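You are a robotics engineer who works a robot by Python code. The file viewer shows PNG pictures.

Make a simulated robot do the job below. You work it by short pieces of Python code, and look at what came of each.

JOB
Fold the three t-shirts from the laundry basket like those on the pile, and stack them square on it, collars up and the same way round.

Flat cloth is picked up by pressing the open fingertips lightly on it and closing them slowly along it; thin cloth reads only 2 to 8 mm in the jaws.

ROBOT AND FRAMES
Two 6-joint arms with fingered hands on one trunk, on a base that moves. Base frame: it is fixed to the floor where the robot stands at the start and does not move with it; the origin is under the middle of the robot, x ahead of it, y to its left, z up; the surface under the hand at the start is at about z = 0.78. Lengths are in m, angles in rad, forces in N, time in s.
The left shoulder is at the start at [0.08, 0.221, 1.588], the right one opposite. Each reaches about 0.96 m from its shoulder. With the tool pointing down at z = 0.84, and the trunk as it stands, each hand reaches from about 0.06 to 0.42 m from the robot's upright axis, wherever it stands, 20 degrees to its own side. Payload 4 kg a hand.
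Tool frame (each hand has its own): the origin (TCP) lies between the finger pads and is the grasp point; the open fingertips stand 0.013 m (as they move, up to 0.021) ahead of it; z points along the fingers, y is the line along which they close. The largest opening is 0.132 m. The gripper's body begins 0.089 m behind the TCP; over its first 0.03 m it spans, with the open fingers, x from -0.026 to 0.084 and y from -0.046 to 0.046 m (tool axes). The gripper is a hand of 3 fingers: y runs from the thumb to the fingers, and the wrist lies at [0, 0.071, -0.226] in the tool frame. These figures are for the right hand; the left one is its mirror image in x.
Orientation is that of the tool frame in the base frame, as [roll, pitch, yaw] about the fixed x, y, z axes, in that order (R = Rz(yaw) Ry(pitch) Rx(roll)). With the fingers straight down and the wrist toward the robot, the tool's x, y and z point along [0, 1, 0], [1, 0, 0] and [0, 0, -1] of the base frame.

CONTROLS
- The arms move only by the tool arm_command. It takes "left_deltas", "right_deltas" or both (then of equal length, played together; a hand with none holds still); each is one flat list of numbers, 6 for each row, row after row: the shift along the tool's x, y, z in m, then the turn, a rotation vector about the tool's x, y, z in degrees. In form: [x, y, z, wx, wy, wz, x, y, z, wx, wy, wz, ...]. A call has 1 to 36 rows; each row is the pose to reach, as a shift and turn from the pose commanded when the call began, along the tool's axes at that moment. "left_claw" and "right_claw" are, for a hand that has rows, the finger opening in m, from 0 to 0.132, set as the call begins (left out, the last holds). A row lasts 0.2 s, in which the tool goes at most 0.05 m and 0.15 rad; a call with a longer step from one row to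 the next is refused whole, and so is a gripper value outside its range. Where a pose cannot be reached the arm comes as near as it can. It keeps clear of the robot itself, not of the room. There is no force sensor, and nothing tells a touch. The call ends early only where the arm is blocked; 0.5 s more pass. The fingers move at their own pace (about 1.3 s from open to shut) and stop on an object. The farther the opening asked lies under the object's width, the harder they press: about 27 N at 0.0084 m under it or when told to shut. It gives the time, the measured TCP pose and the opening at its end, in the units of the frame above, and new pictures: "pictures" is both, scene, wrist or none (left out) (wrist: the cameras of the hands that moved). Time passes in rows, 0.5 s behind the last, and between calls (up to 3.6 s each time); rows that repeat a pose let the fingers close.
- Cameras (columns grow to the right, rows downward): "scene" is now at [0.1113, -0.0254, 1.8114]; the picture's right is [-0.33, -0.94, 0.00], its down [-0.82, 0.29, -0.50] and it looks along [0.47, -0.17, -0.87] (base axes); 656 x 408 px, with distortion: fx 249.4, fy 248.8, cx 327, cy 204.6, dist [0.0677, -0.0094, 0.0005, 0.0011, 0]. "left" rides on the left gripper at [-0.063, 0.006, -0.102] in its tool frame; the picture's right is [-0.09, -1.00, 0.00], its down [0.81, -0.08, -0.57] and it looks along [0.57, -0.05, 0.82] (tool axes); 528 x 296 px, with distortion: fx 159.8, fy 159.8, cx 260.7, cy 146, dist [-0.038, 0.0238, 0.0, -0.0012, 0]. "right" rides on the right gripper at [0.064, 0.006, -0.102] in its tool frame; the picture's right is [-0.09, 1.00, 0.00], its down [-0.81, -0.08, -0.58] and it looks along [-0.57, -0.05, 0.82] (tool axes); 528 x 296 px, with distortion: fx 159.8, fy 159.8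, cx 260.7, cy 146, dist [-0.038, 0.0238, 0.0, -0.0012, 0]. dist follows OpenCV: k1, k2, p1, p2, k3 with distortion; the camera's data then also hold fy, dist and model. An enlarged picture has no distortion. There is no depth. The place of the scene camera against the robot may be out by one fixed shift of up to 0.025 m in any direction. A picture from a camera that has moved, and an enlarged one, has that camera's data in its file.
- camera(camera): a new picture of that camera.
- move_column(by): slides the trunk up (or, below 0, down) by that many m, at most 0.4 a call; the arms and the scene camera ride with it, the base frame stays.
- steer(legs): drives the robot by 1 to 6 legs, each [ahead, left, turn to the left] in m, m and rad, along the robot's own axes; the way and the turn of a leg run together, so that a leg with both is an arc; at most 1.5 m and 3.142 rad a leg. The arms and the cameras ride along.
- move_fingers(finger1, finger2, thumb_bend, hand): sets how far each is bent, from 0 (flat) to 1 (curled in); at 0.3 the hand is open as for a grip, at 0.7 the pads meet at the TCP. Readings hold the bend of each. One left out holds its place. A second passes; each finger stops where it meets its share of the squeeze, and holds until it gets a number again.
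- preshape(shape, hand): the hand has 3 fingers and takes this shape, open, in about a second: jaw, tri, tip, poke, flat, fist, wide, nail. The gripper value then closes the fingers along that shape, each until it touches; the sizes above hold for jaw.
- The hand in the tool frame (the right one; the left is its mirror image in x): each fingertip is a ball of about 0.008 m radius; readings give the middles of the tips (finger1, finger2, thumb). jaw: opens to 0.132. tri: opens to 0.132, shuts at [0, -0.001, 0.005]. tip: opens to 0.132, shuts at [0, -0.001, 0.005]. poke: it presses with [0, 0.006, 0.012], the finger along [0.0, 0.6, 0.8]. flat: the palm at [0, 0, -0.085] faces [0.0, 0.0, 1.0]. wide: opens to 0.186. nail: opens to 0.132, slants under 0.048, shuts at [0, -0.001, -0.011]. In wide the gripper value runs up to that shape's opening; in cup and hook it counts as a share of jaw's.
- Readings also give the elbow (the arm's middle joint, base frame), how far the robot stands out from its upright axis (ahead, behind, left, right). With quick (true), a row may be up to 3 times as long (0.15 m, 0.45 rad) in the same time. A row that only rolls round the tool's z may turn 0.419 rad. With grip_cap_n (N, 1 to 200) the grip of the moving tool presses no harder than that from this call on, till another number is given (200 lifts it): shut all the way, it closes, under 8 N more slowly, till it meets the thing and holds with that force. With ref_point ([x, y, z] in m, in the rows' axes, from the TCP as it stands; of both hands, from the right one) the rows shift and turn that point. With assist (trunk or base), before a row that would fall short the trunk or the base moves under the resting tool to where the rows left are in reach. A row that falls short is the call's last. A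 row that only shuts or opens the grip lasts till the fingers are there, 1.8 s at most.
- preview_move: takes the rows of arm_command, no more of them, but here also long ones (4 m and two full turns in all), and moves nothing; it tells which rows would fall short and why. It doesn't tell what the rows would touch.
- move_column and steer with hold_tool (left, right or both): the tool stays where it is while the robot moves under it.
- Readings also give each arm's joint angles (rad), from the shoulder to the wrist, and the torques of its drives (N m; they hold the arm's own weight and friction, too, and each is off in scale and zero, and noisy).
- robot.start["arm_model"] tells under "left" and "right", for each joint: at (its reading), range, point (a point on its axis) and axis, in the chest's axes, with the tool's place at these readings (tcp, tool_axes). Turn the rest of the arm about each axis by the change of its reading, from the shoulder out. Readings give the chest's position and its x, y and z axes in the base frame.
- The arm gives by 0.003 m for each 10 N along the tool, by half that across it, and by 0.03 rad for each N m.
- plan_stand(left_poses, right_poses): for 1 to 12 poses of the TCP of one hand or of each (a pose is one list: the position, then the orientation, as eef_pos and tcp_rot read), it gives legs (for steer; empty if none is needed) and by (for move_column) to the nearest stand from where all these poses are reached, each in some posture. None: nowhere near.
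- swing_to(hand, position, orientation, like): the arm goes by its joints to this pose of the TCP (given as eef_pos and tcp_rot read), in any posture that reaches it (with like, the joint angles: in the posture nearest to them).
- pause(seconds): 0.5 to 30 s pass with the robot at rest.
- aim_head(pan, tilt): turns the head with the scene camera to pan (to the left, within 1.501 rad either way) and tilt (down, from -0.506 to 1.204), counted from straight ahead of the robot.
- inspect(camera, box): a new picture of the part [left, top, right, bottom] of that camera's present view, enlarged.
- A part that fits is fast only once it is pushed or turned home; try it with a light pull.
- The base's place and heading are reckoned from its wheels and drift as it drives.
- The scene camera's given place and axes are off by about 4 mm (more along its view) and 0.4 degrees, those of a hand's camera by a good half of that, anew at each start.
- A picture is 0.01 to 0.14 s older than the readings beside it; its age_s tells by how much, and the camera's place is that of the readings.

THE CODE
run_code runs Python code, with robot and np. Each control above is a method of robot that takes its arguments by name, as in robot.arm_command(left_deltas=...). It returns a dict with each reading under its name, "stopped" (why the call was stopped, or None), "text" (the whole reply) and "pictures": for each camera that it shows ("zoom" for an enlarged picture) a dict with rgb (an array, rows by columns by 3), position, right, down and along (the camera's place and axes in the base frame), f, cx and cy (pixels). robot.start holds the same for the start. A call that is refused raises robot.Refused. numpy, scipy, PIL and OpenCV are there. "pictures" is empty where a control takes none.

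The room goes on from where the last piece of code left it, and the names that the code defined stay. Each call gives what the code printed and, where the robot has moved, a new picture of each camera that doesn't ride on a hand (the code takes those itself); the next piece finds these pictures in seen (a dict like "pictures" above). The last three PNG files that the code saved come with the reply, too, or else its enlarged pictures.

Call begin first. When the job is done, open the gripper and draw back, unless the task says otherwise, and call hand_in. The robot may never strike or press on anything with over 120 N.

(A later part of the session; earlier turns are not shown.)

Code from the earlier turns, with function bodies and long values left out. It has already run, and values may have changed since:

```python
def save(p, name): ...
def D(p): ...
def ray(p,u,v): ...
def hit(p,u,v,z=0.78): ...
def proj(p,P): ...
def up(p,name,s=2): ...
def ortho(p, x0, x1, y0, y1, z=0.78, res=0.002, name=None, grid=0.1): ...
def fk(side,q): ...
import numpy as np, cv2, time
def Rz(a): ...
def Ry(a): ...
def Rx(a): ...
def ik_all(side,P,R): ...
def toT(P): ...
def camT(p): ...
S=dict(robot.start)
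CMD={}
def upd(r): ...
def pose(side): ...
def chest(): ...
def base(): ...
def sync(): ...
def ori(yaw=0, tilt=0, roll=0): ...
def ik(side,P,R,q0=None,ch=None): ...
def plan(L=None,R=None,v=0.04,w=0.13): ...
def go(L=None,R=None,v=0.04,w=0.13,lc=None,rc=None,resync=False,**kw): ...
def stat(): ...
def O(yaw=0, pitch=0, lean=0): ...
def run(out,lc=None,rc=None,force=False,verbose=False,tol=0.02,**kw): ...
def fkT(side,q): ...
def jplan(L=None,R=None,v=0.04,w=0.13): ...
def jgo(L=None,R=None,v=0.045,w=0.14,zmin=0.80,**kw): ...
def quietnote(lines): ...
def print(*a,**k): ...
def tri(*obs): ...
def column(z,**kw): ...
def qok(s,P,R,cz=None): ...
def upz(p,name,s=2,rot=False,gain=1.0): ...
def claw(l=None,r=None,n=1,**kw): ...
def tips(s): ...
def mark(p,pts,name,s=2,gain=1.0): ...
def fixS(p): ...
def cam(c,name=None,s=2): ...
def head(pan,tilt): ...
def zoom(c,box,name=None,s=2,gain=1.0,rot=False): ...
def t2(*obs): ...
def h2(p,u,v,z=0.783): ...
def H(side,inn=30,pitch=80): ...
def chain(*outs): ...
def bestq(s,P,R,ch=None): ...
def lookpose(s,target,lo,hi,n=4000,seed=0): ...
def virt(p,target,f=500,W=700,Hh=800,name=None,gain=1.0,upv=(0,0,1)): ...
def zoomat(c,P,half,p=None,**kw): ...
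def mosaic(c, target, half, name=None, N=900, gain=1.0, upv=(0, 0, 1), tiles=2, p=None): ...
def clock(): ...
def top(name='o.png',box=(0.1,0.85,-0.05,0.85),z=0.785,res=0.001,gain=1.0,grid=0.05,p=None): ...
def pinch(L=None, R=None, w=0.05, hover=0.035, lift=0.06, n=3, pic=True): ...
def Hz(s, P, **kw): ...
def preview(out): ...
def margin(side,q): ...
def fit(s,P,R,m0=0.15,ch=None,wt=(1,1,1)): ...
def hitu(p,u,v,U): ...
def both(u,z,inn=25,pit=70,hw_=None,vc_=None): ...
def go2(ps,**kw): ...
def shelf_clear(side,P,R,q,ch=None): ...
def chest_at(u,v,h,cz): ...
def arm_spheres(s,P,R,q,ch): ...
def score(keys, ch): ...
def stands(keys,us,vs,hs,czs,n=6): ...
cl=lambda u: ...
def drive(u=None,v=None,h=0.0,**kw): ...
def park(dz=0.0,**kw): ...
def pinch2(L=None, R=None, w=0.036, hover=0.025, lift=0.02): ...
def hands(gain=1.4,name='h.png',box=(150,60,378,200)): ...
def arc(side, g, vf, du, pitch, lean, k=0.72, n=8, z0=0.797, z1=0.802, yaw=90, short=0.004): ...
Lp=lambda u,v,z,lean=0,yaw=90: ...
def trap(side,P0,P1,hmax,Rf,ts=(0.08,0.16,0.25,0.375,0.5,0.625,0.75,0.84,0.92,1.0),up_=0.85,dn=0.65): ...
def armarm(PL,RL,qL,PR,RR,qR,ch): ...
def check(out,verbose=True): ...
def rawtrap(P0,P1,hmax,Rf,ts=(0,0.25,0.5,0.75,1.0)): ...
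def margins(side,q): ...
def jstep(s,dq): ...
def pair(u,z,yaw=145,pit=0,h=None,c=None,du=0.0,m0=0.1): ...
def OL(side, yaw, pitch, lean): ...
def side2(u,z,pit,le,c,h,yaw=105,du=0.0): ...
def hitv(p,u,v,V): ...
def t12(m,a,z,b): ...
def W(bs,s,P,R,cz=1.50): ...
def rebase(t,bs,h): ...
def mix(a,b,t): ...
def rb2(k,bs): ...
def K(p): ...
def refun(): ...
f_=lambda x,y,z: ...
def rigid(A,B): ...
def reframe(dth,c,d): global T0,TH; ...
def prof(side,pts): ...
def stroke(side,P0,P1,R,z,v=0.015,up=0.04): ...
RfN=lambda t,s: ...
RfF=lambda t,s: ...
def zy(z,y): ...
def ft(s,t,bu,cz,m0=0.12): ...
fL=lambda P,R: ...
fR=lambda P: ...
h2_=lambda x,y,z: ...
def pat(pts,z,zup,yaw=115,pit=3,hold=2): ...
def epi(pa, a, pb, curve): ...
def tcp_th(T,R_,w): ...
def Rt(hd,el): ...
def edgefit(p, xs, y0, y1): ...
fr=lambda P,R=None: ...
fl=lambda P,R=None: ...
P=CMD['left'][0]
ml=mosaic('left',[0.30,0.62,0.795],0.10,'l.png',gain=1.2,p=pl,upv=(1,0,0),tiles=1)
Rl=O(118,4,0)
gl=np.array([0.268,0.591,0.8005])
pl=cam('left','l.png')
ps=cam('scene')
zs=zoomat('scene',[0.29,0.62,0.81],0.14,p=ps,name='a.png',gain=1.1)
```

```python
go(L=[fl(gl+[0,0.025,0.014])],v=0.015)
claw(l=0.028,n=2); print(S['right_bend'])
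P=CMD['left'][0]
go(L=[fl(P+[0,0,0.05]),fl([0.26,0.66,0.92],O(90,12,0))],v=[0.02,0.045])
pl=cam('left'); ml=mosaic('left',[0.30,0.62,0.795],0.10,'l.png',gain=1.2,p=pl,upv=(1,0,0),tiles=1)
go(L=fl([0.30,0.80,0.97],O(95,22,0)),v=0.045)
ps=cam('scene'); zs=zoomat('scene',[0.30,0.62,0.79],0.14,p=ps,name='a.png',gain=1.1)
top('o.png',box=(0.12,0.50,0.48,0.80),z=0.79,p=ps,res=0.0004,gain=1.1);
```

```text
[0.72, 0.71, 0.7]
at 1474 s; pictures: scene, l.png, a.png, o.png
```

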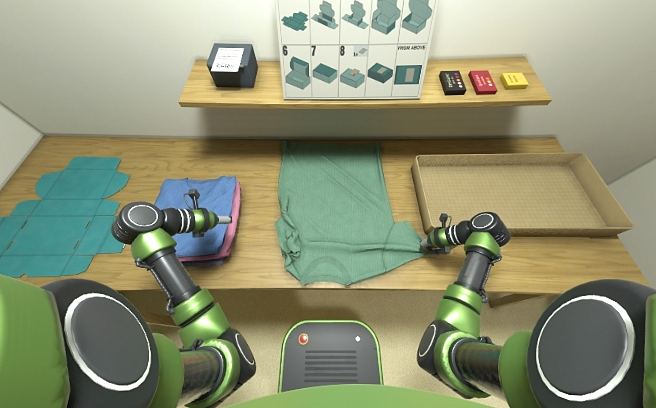

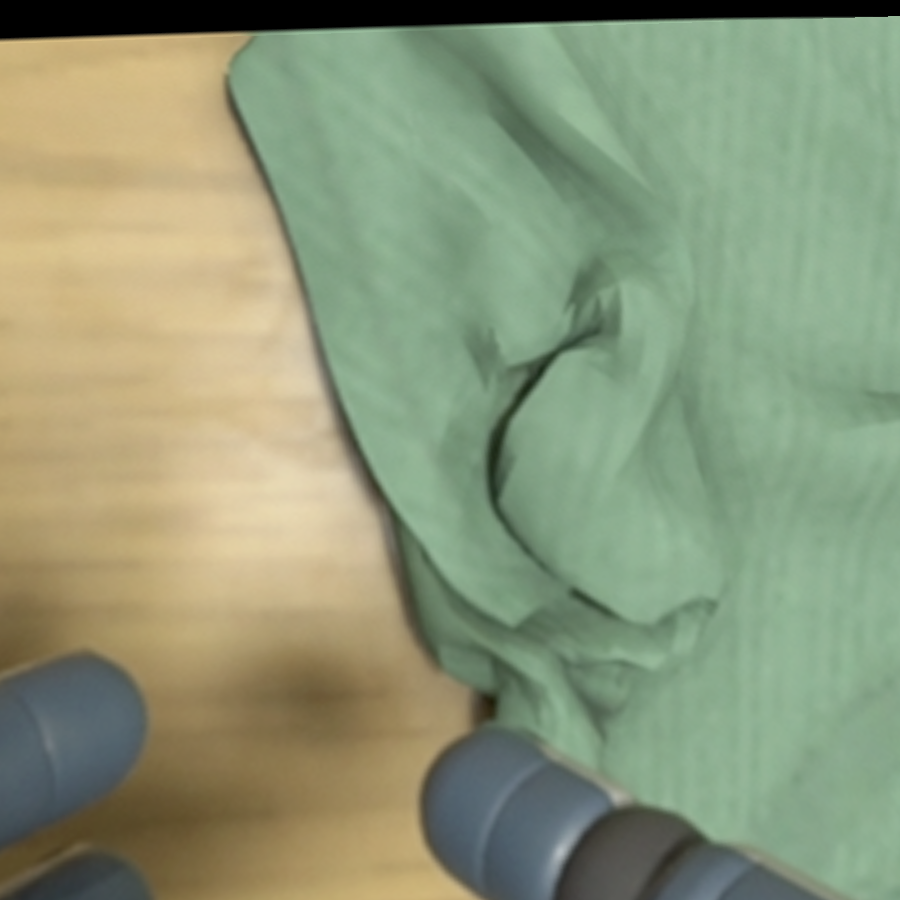

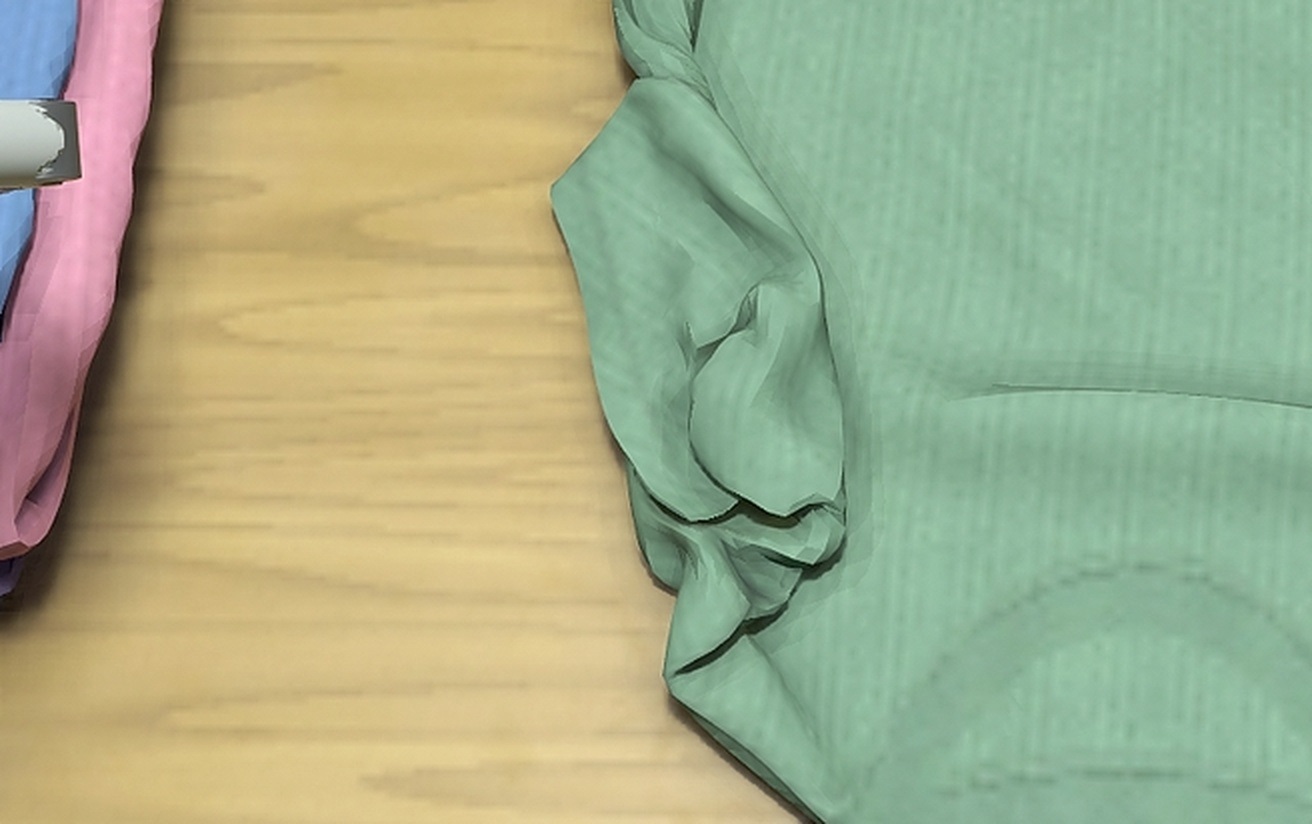

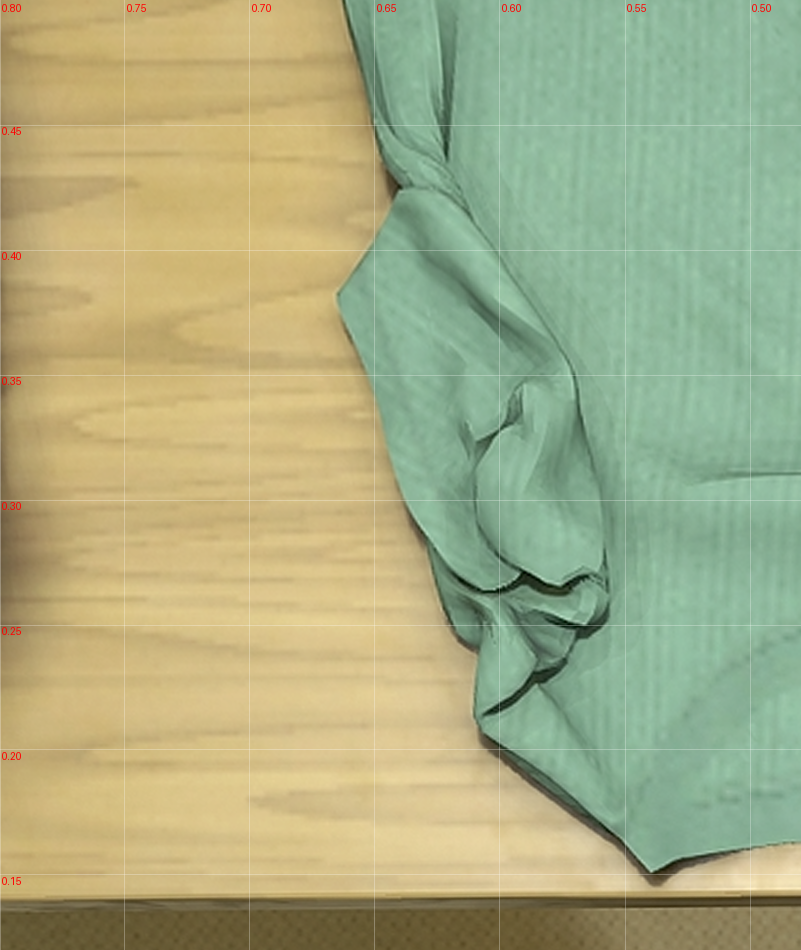

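```python
Rl=O(100,6,0); gl=np.array([0.364,0.646,0.7950])
go(L=[fl([0.35,0.70,0.92]),fl(gl+[-0.003,0.015,0.05])],lc=0.03,v=0.045)
pinch2(L=(gl,Rl,(-0.17,0.985)),w=0.03,lift=0.0)
go(L=[fl(gl+[0,0.008,0.02]),fl(gl+[0,0.04,0.05])],v=0.012); print(S['left_bend'])
pl=cam('left','l.png'); ps=cam('scene'); zs=zoomat('scene',[0.31,0.64,0.81],0.14,p=ps,name='a.png',gain=1.1)
```

```text
left down [0.0008 0.0015 0.0035] 0.0303
left shut 0.0 [0.72, 0.72, 0.7]
[0.73, 0.73, 0.7]
at 1481 s; pictures: scene, l.png, a.png
```

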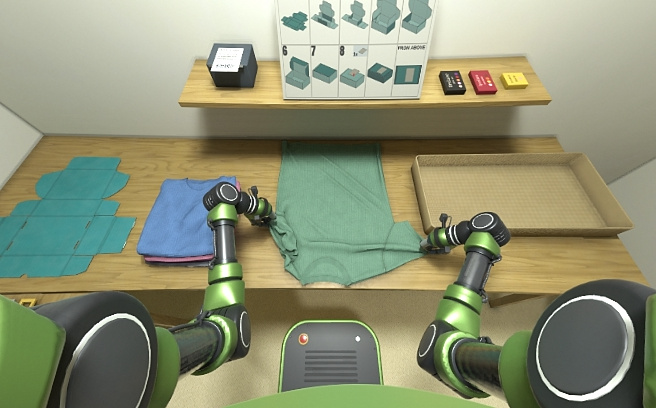

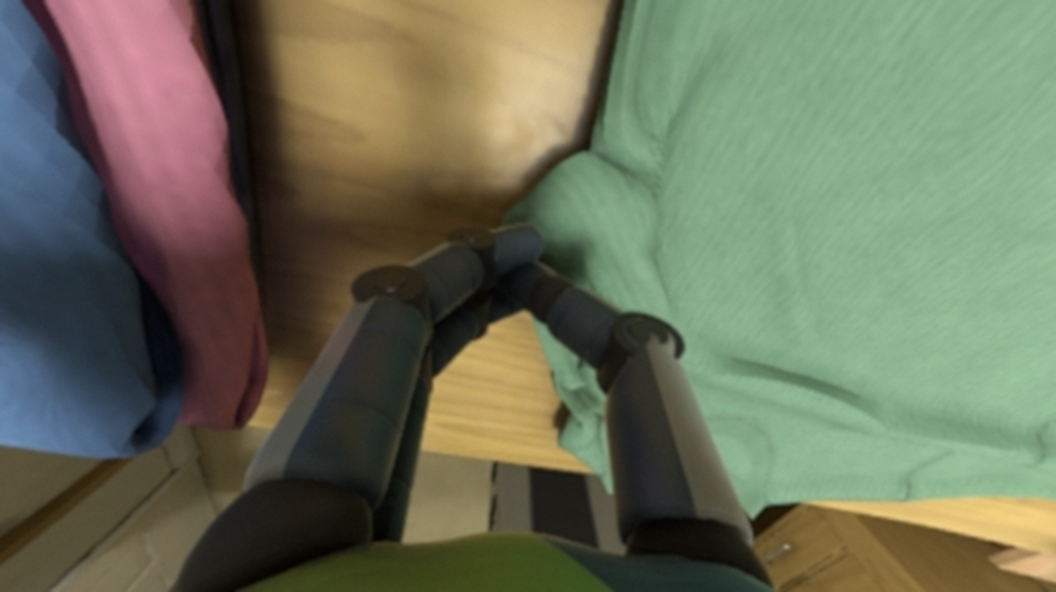

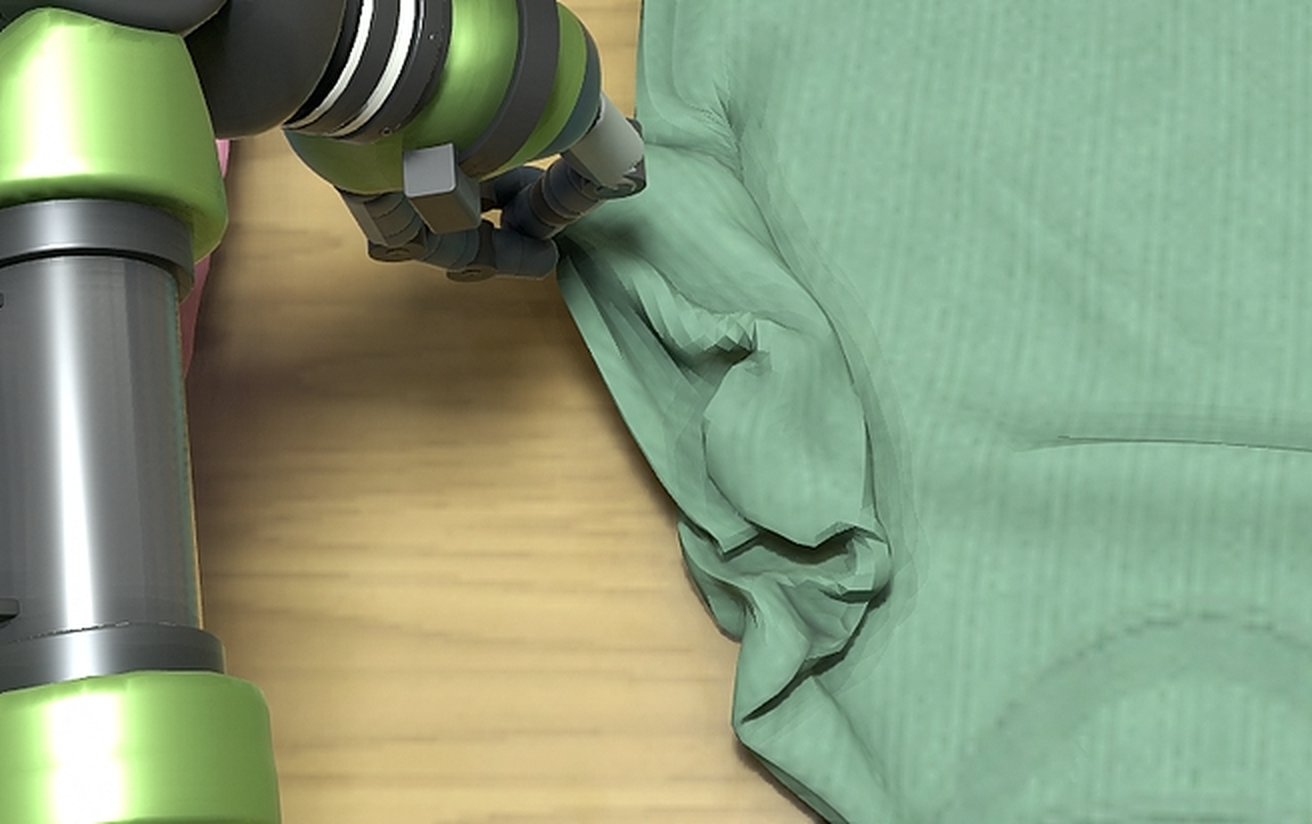

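```python
Rl2=O(100,6,12)
go(L=[fl([0.375,0.725,0.85],Rl2),fl([0.385,0.748,0.83],Rl2)],v=0.015); print(S['left_bend'])
pl=cam('left','l.png'); ps=cam('scene'); zs=zoomat('scene',[0.31,0.66,0.81],0.16,p=ps,name='a.png',gain=1.1)
```

```text
[0.73, 0.73, 0.7]
at 1483 s; pictures: scene, l.png, a.png
```

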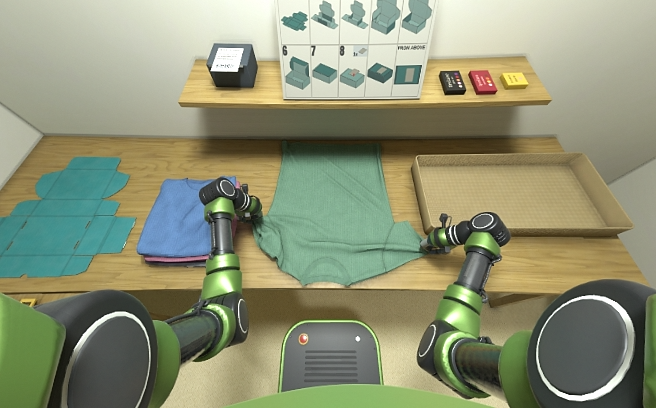

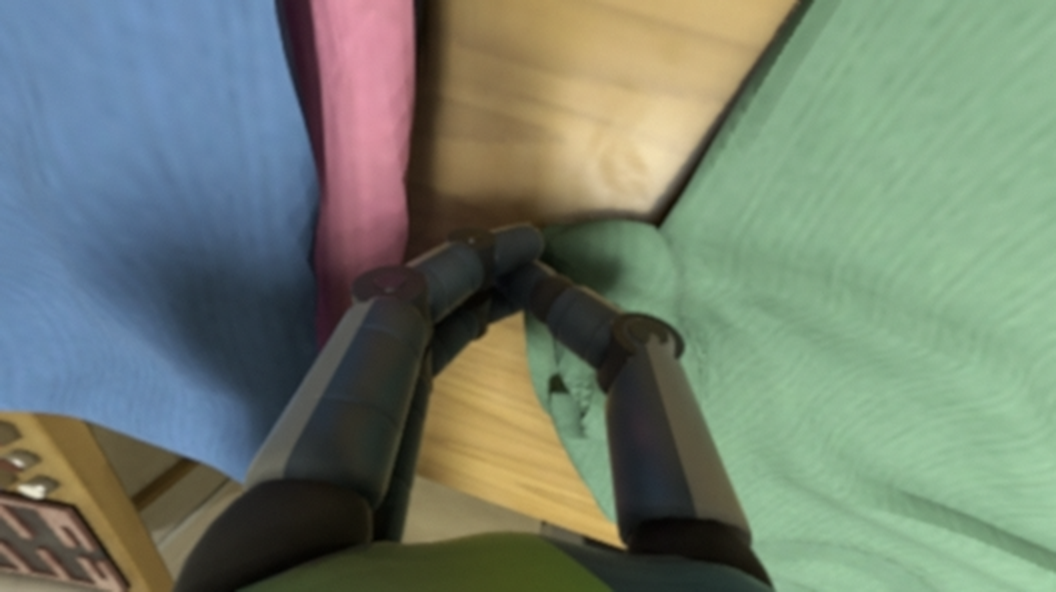

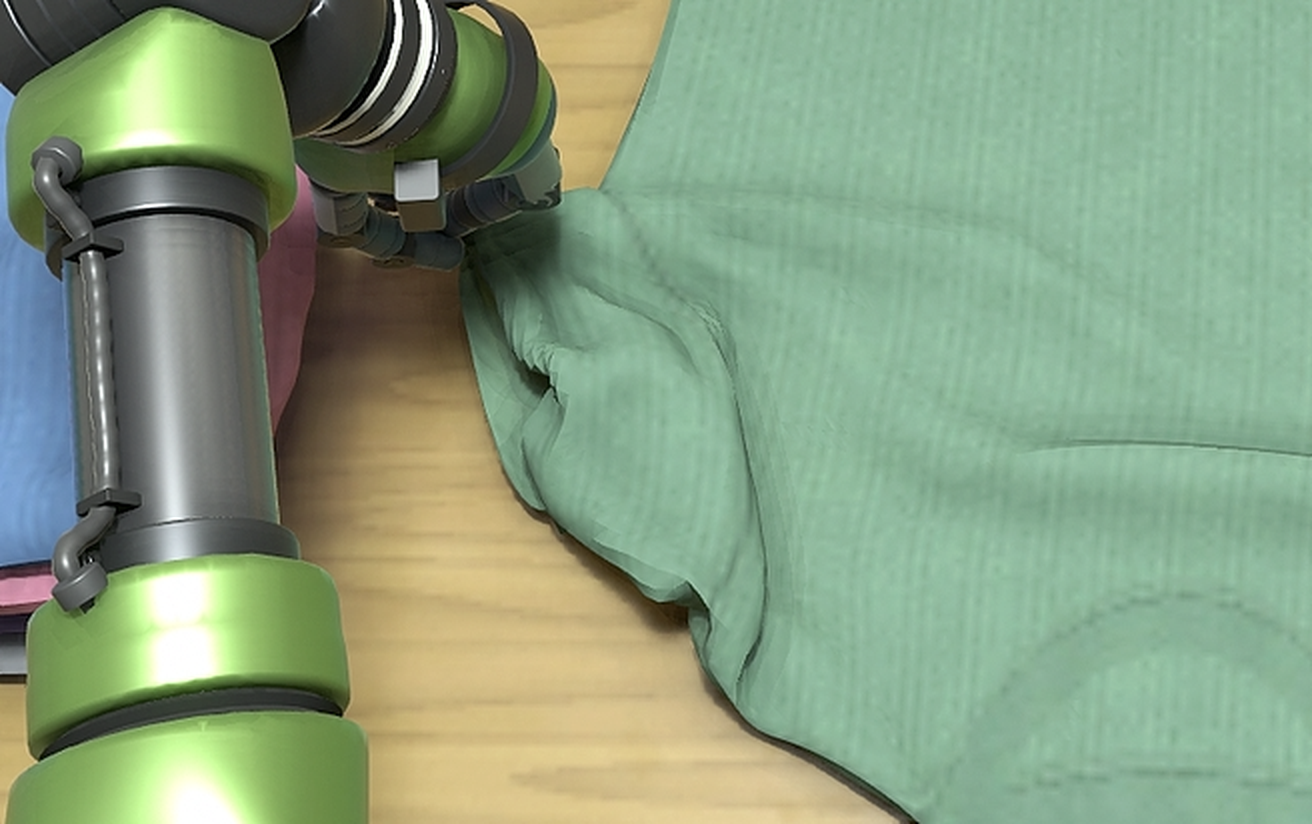

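```python
go(L=[fl([0.375,0.752,0.812],Rl2)],v=0.012)
claw(l=0.024,n=2)
P=CMD['left'][0]
go(L=[fl(P+[0,0,0.06],Rl2),fl([0.27,0.73,0.91],O(95,12,5))],v=[0.02,0.045])
pl=cam('left'); ml=mosaic('left',[0.30,0.70,0.79],0.10,'l.png',gain=1.2,p=pl,upv=(1,0,0),tiles=1)
go(L=fl([0.30,0.86,0.98],O(95,22,0)),v=0.045)
ps=cam('scene'); zs=zoomat('scene',[0.30,0.68,0.79],0.14,p=ps,name='a.png',gain=1.1)
top('o.png',box=(0.12,0.50,0.50,0.82),z=0.787,p=ps,res=0.0004,gain=1.1);
```

```text
at 1489 s; pictures: scene, l.png, a.png, o.png
```

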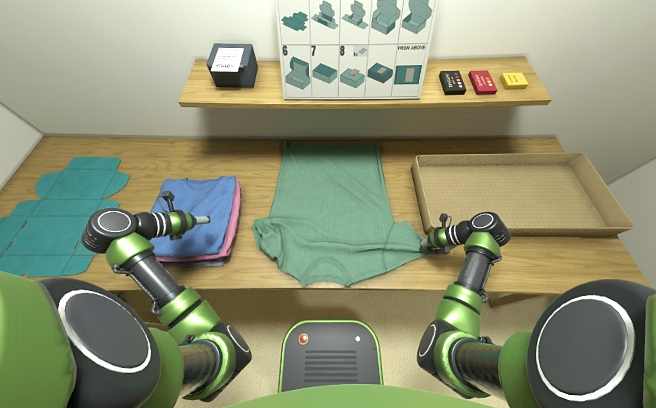

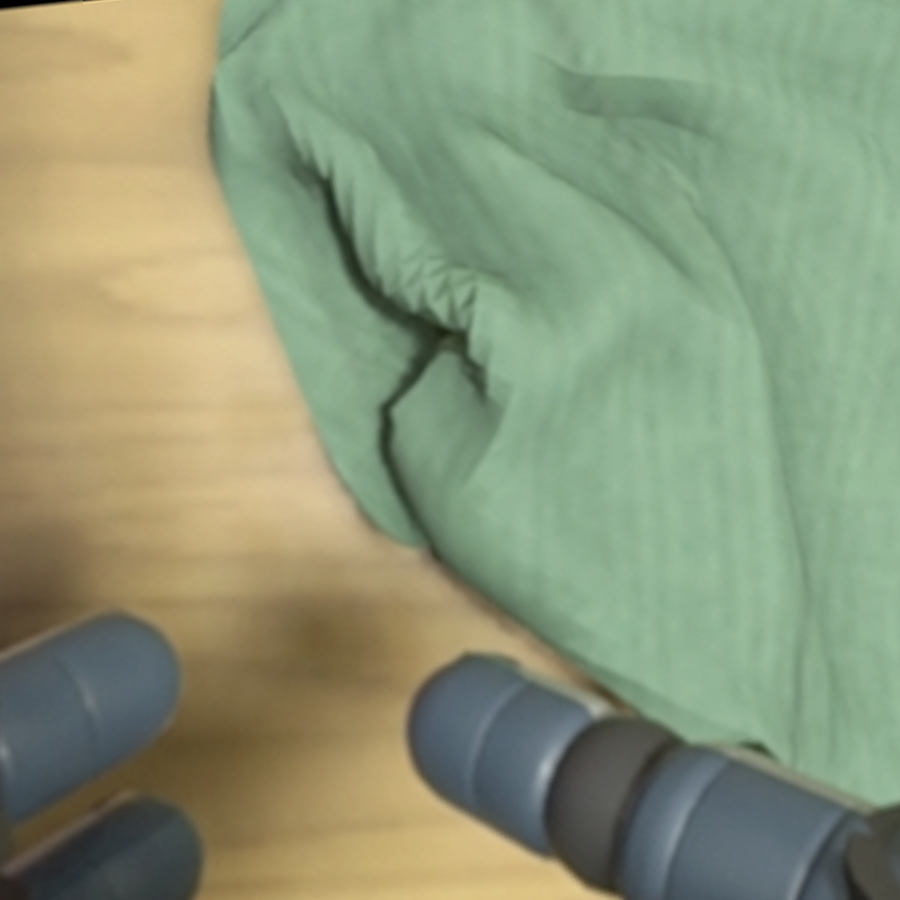

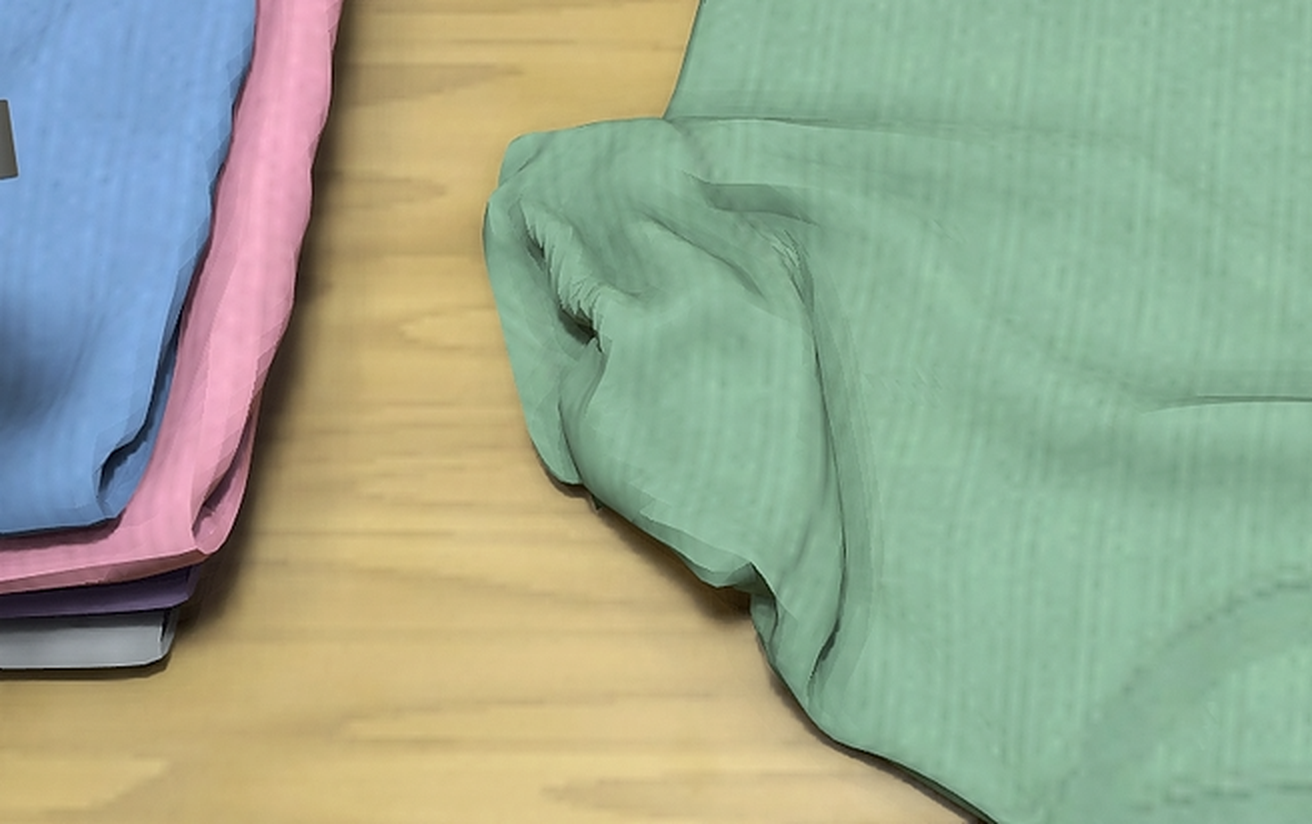

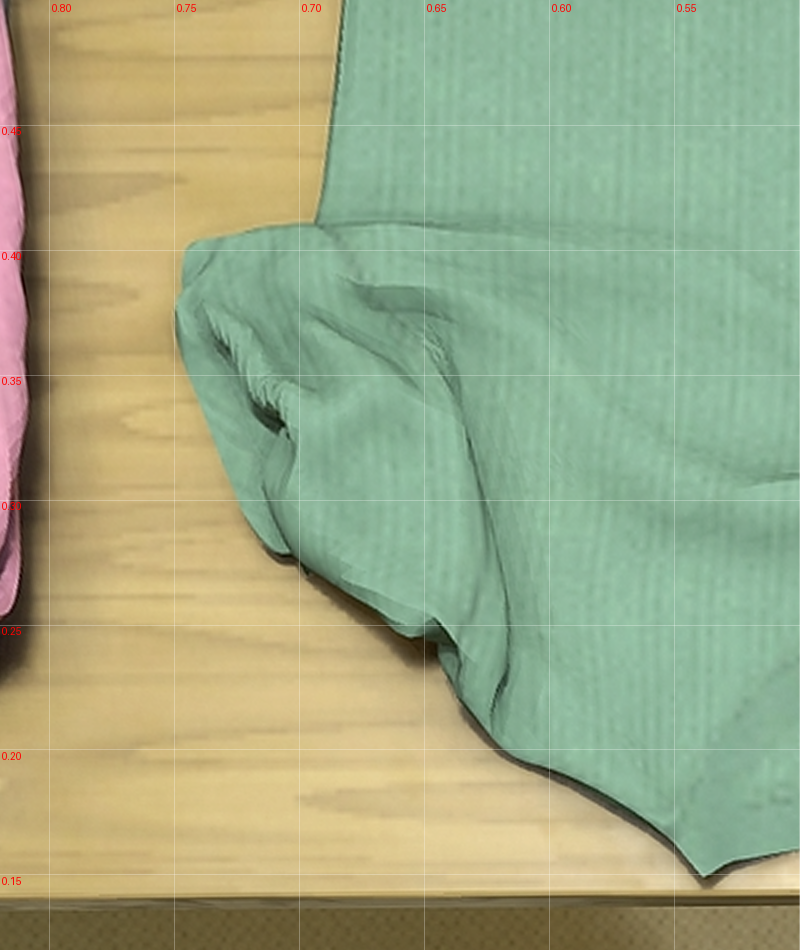

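```python
Rl=O(112,5,2); gl=np.array([0.326,0.7255,0.7945])
go(L=[fl([0.32,0.76,0.92]),fl(gl+[-0.005,0.013,0.05])],lc=0.028,v=0.045)
pinch2(L=(gl,Rl,(-0.37,0.93)),w=0.028,lift=0.0)
Rl2=O(120,5,14)
go(L=[fl(gl+[0,0.005,0.02]),fl([0.322,0.752,0.845],Rl2),fl([0.325,0.772,0.835],Rl2)],v=0.012); print(S['left_bend'],S['right_bend'])
pl=cam('left','l.png'); ps=cam('scene'); zs=zoomat('scene',[0.31,0.68,0.81],0.16,p=ps,name='a.png',gain=1.1)
```

```text
left down [ 0.0025 -0.001   0.0015] 0.0277
left shut 0.0 [0.73, 0.72, 0.7]
[0.74, 0.73, 0.7] [0.72, 0.71, 0.7]
at 1497 s; pictures: scene, l.png, a.png
```

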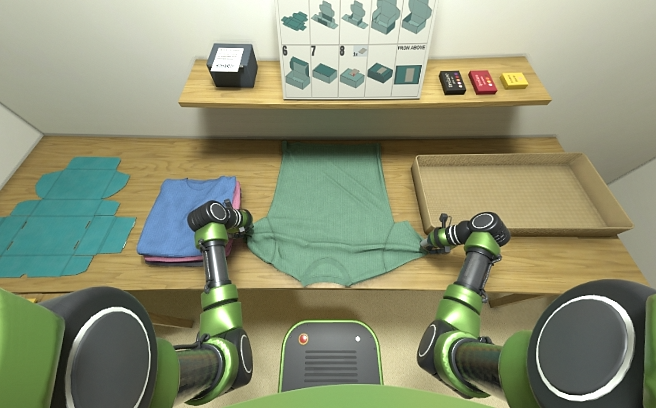

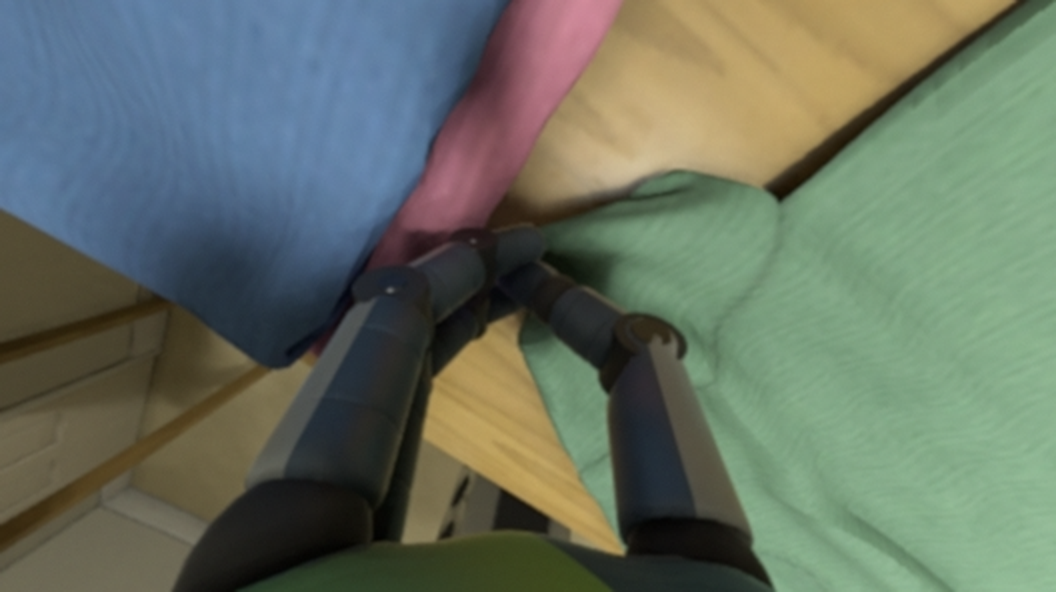

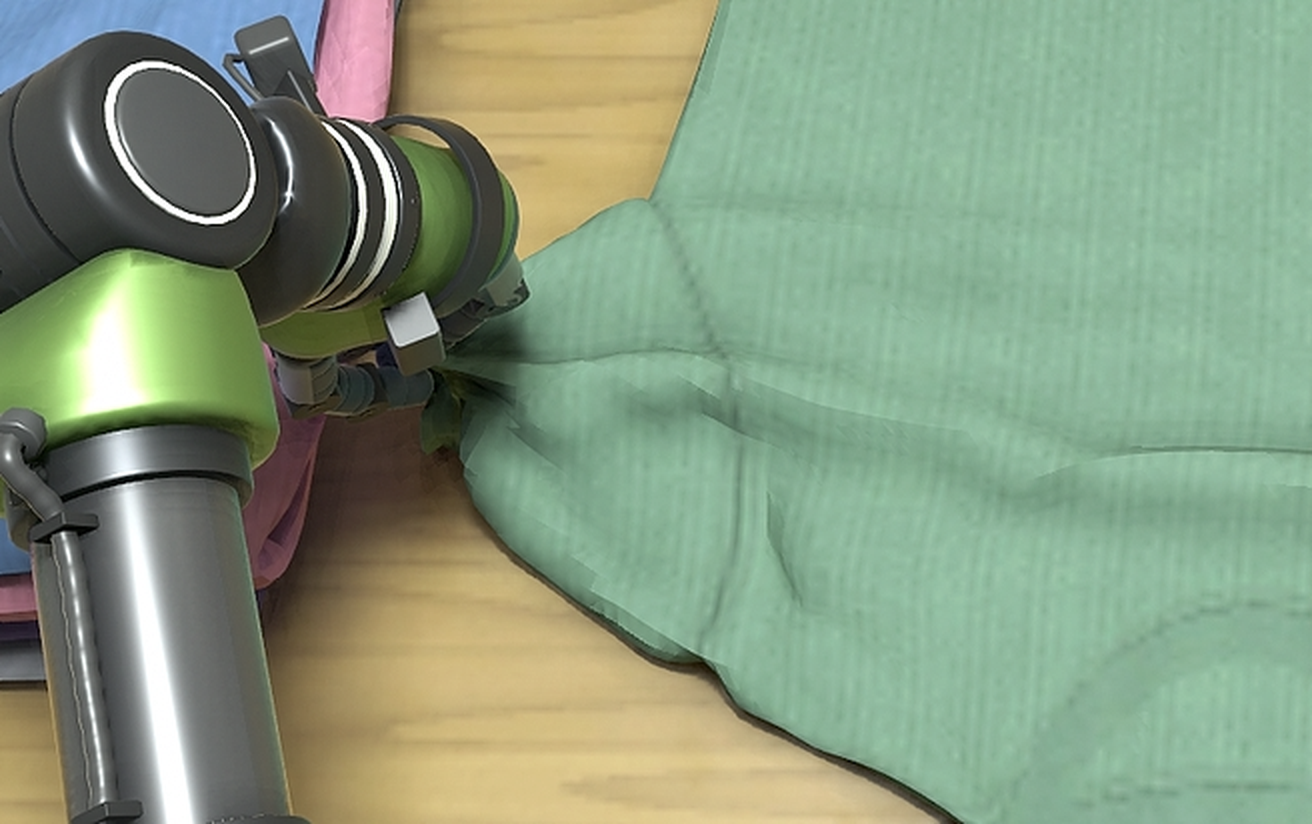

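```python
go(L=[fl([0.325,0.767,0.812],Rl2)],v=0.012)
claw(l=0.022,n=2)
P=CMD['left'][0]
go(L=[fl(P+[0,-0.008,0.06],Rl2),fl([0.27,0.75,0.92],O(100,12,8))],v=[0.02,0.045])
pl=cam('left'); ml=mosaic('left',[0.30,0.73,0.79],0.10,'l.png',gain=1.2,p=pl,upv=(1,0,0),tiles=1)
go(L=fl([0.30,0.90,0.99],O(95,22,0)),v=0.045)
ps=cam('scene')
top('a.png',box=(0.12,0.50,0.52,0.84),z=0.785,p=ps,res=0.0004,gain=1.1)
top('o.png',box=(0.08,0.86,0.02,0.86),p=ps,res=0.001,gain=1.2);
```

```text
at 1502 s; pictures: scene, l.png, a.png, o.png
```

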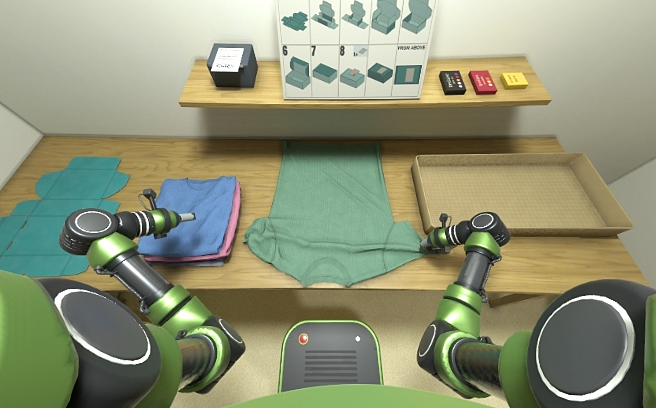

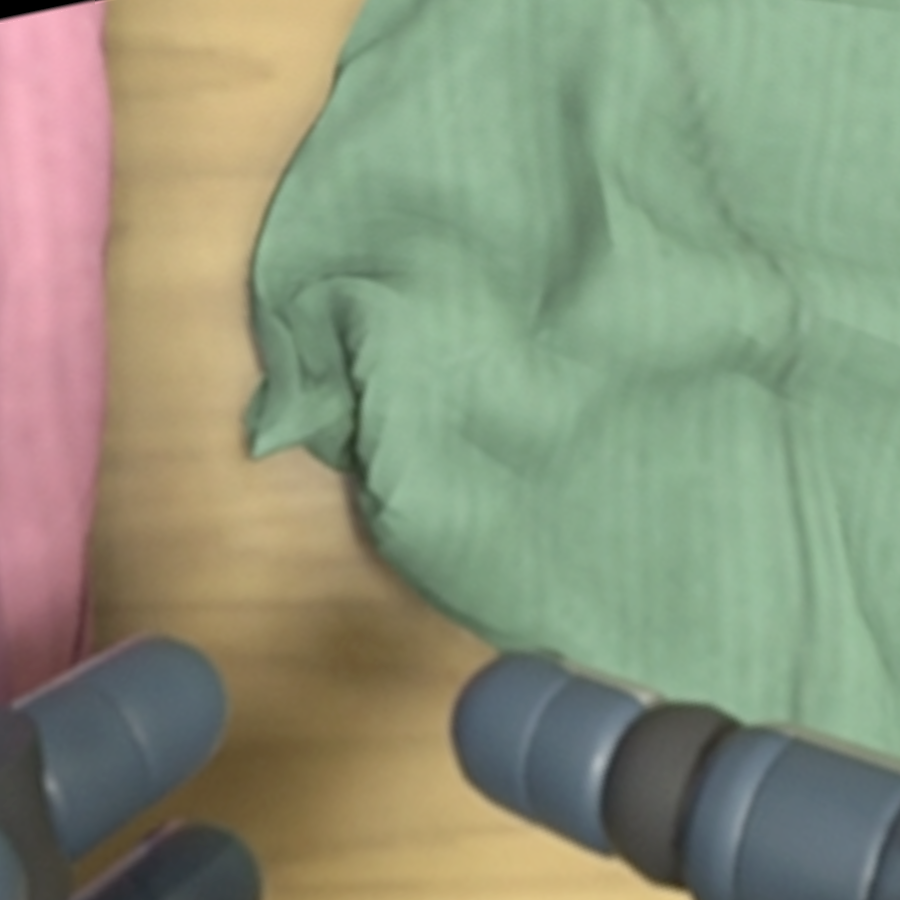

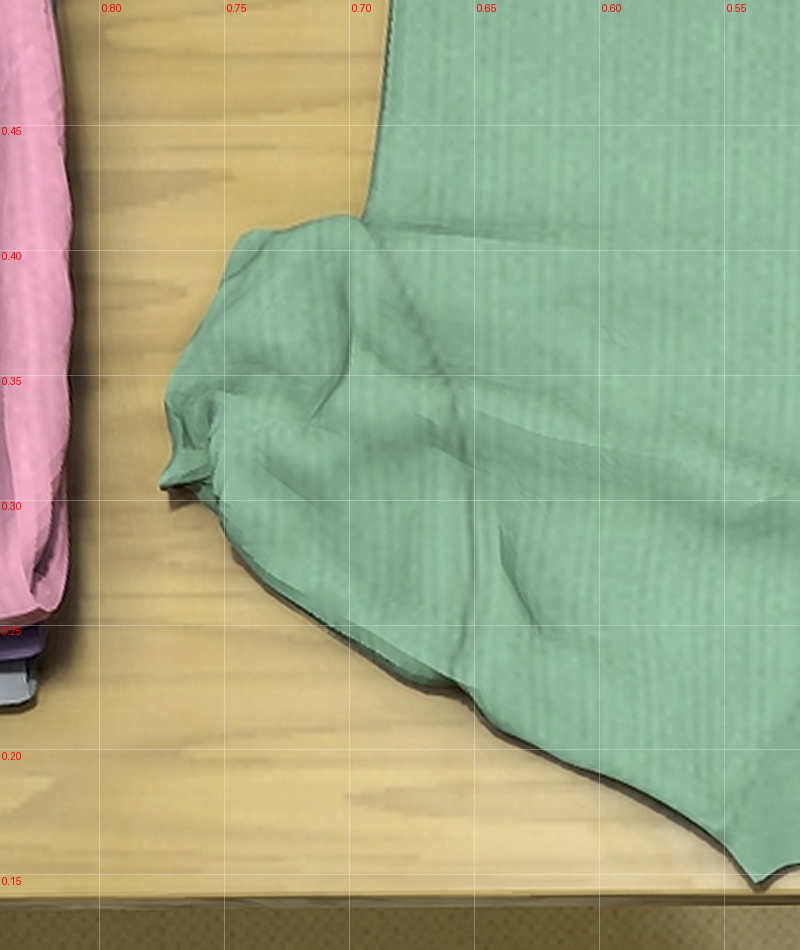

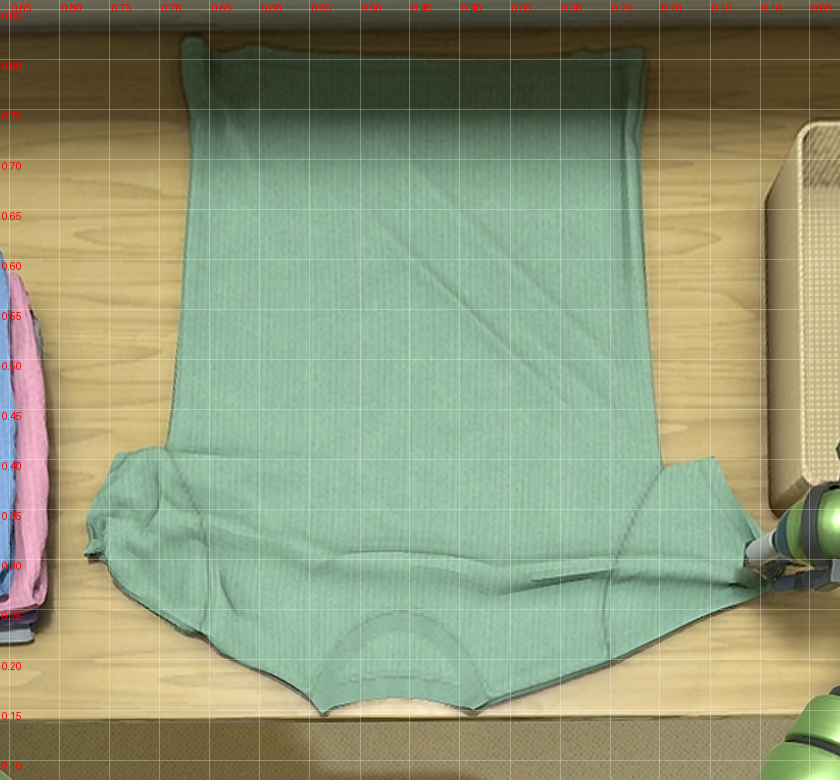

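```python
go(R=fr([0.274,0.090,0.812]),v=0.008)
claw(r=0.026,n=2)
go(R=[fr([0.27,0.083,0.87]),fr([0.27,0.06,0.97],O(-95,22,0))],v=[0.02,0.045])
vc=0.447
go2([both(0.40,1.0,5,40,hw_=0.30)],v=0.045)
column(1.41); drive(-0.02,0.447,0)
go2([both(0.64,0.89,5,40,hw_=0.22),both(0.745,0.865,5,36,hw_=0.21)],v=0.04,lc=0.06,rc=0.06,verbose=True)
pl=cam('left'); pr=cam('right')
ml=mosaic('left',[0.78,0.65,0.785],0.075,'l.png',gain=2.2,p=pl,upv=(1,0,0),tiles=1,N=700)
mr=mosaic('right',[0.77,0.245,0.785],0.075,'r.png',gain=2.2,p=pr,upv=(1,0,0),tiles=1,N=700)
top('o.png',box=(0.08,0.86,0.02,0.86),res=0.001,gain=1.3);
```

```text
left: n=8 margin 0.35 (j5, row 0) shelf 0.008 (row 7) jump 0.23 
  right: n=8 margin 0.36 (j5, row 0) shelf 0.008 (row 7) jump 0.23 
  arm-arm 0.313 row 0
at 1513 s; pictures: scene, l.png, r.png, o.png
```

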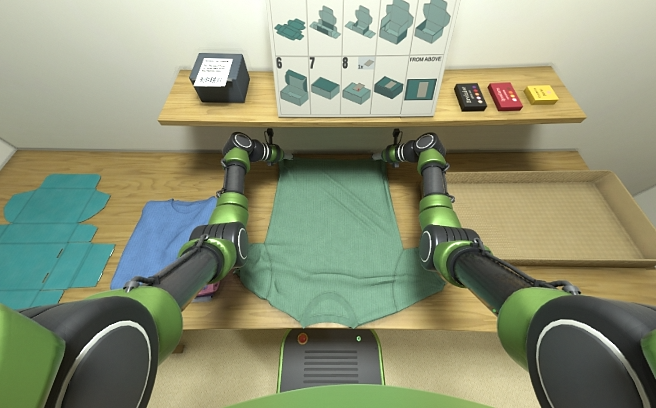

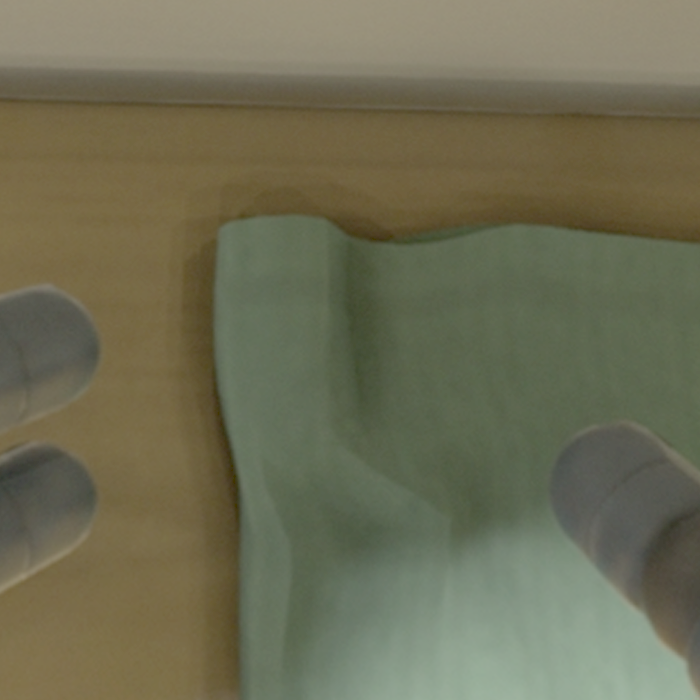

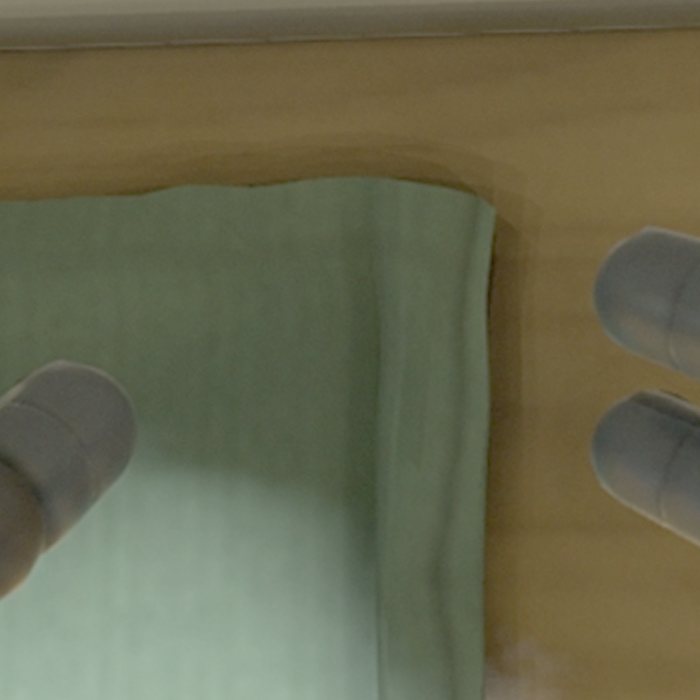

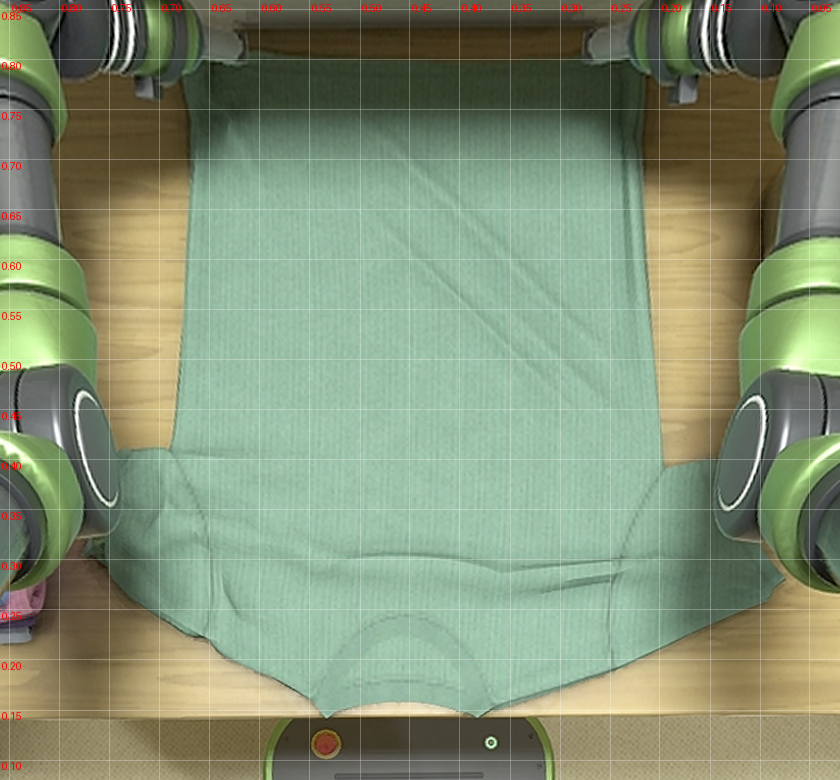

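```python
def hp(uL,vL,uR,vR,z,pit=16): return (fit('left',[uL,vL,z],O(90,pit),m0=0.1),fit('right',[uR,vR,z],O(-90,pit),m0=0.1))
go2([hp(0.757,0.648,0.755,0.243,0.83,24),hp(0.757,0.650,0.755,0.241,0.805),hp(0.757,0.652,0.755,0.239,0.7975)],v=[0.03,0.015,0.004],lc=0.0,rc=0.0,verbose=True)
print([(pose(s)[0]-CMD[s][0]).round(4) for s in('left','right')])
go2([hp(0.777,0.668,0.780,0.223,0.7975)],v=0.005)
go2([hp(0.777,0.668,0.780,0.223,0.825,22),hp(0.745,0.66,0.745,0.235,0.86,36)],v=[0.012,0.03],lc=0.0,rc=0.0)
claw(0.06,0.06,n=2)
pl=cam('left'); pr=cam('right')
ml=mosaic('left',[0.79,0.66,0.785],0.075,'l.png',gain=2.2,p=pl,upv=(1,0,0),tiles=1,N=600)
mr=mosaic('right',[0.79,0.235,0.785],0.075,'r.png',gain=2.2,p=pr,upv=(1,0,0),tiles=1,N=600)
top('o.png',box=(0.08,0.86,0.02,0.86),res=0.001,gain=1.3);
```

```text
left: n=6 margin 0.36 (j3, row 5) shelf 0.012 (row 0) jump 0.29 
  right: n=6 margin 0.36 (j3, row 5) shelf 0.012 (row 0) jump 0.25 
  arm-arm 0.294 row 3 
[array([ 0.0012, -0.0004,  0.0042]), array([ 0.0057, -0.0024,  0.0005])]
at 1522 s; pictures: scene, l.png, r.png, o.png
```

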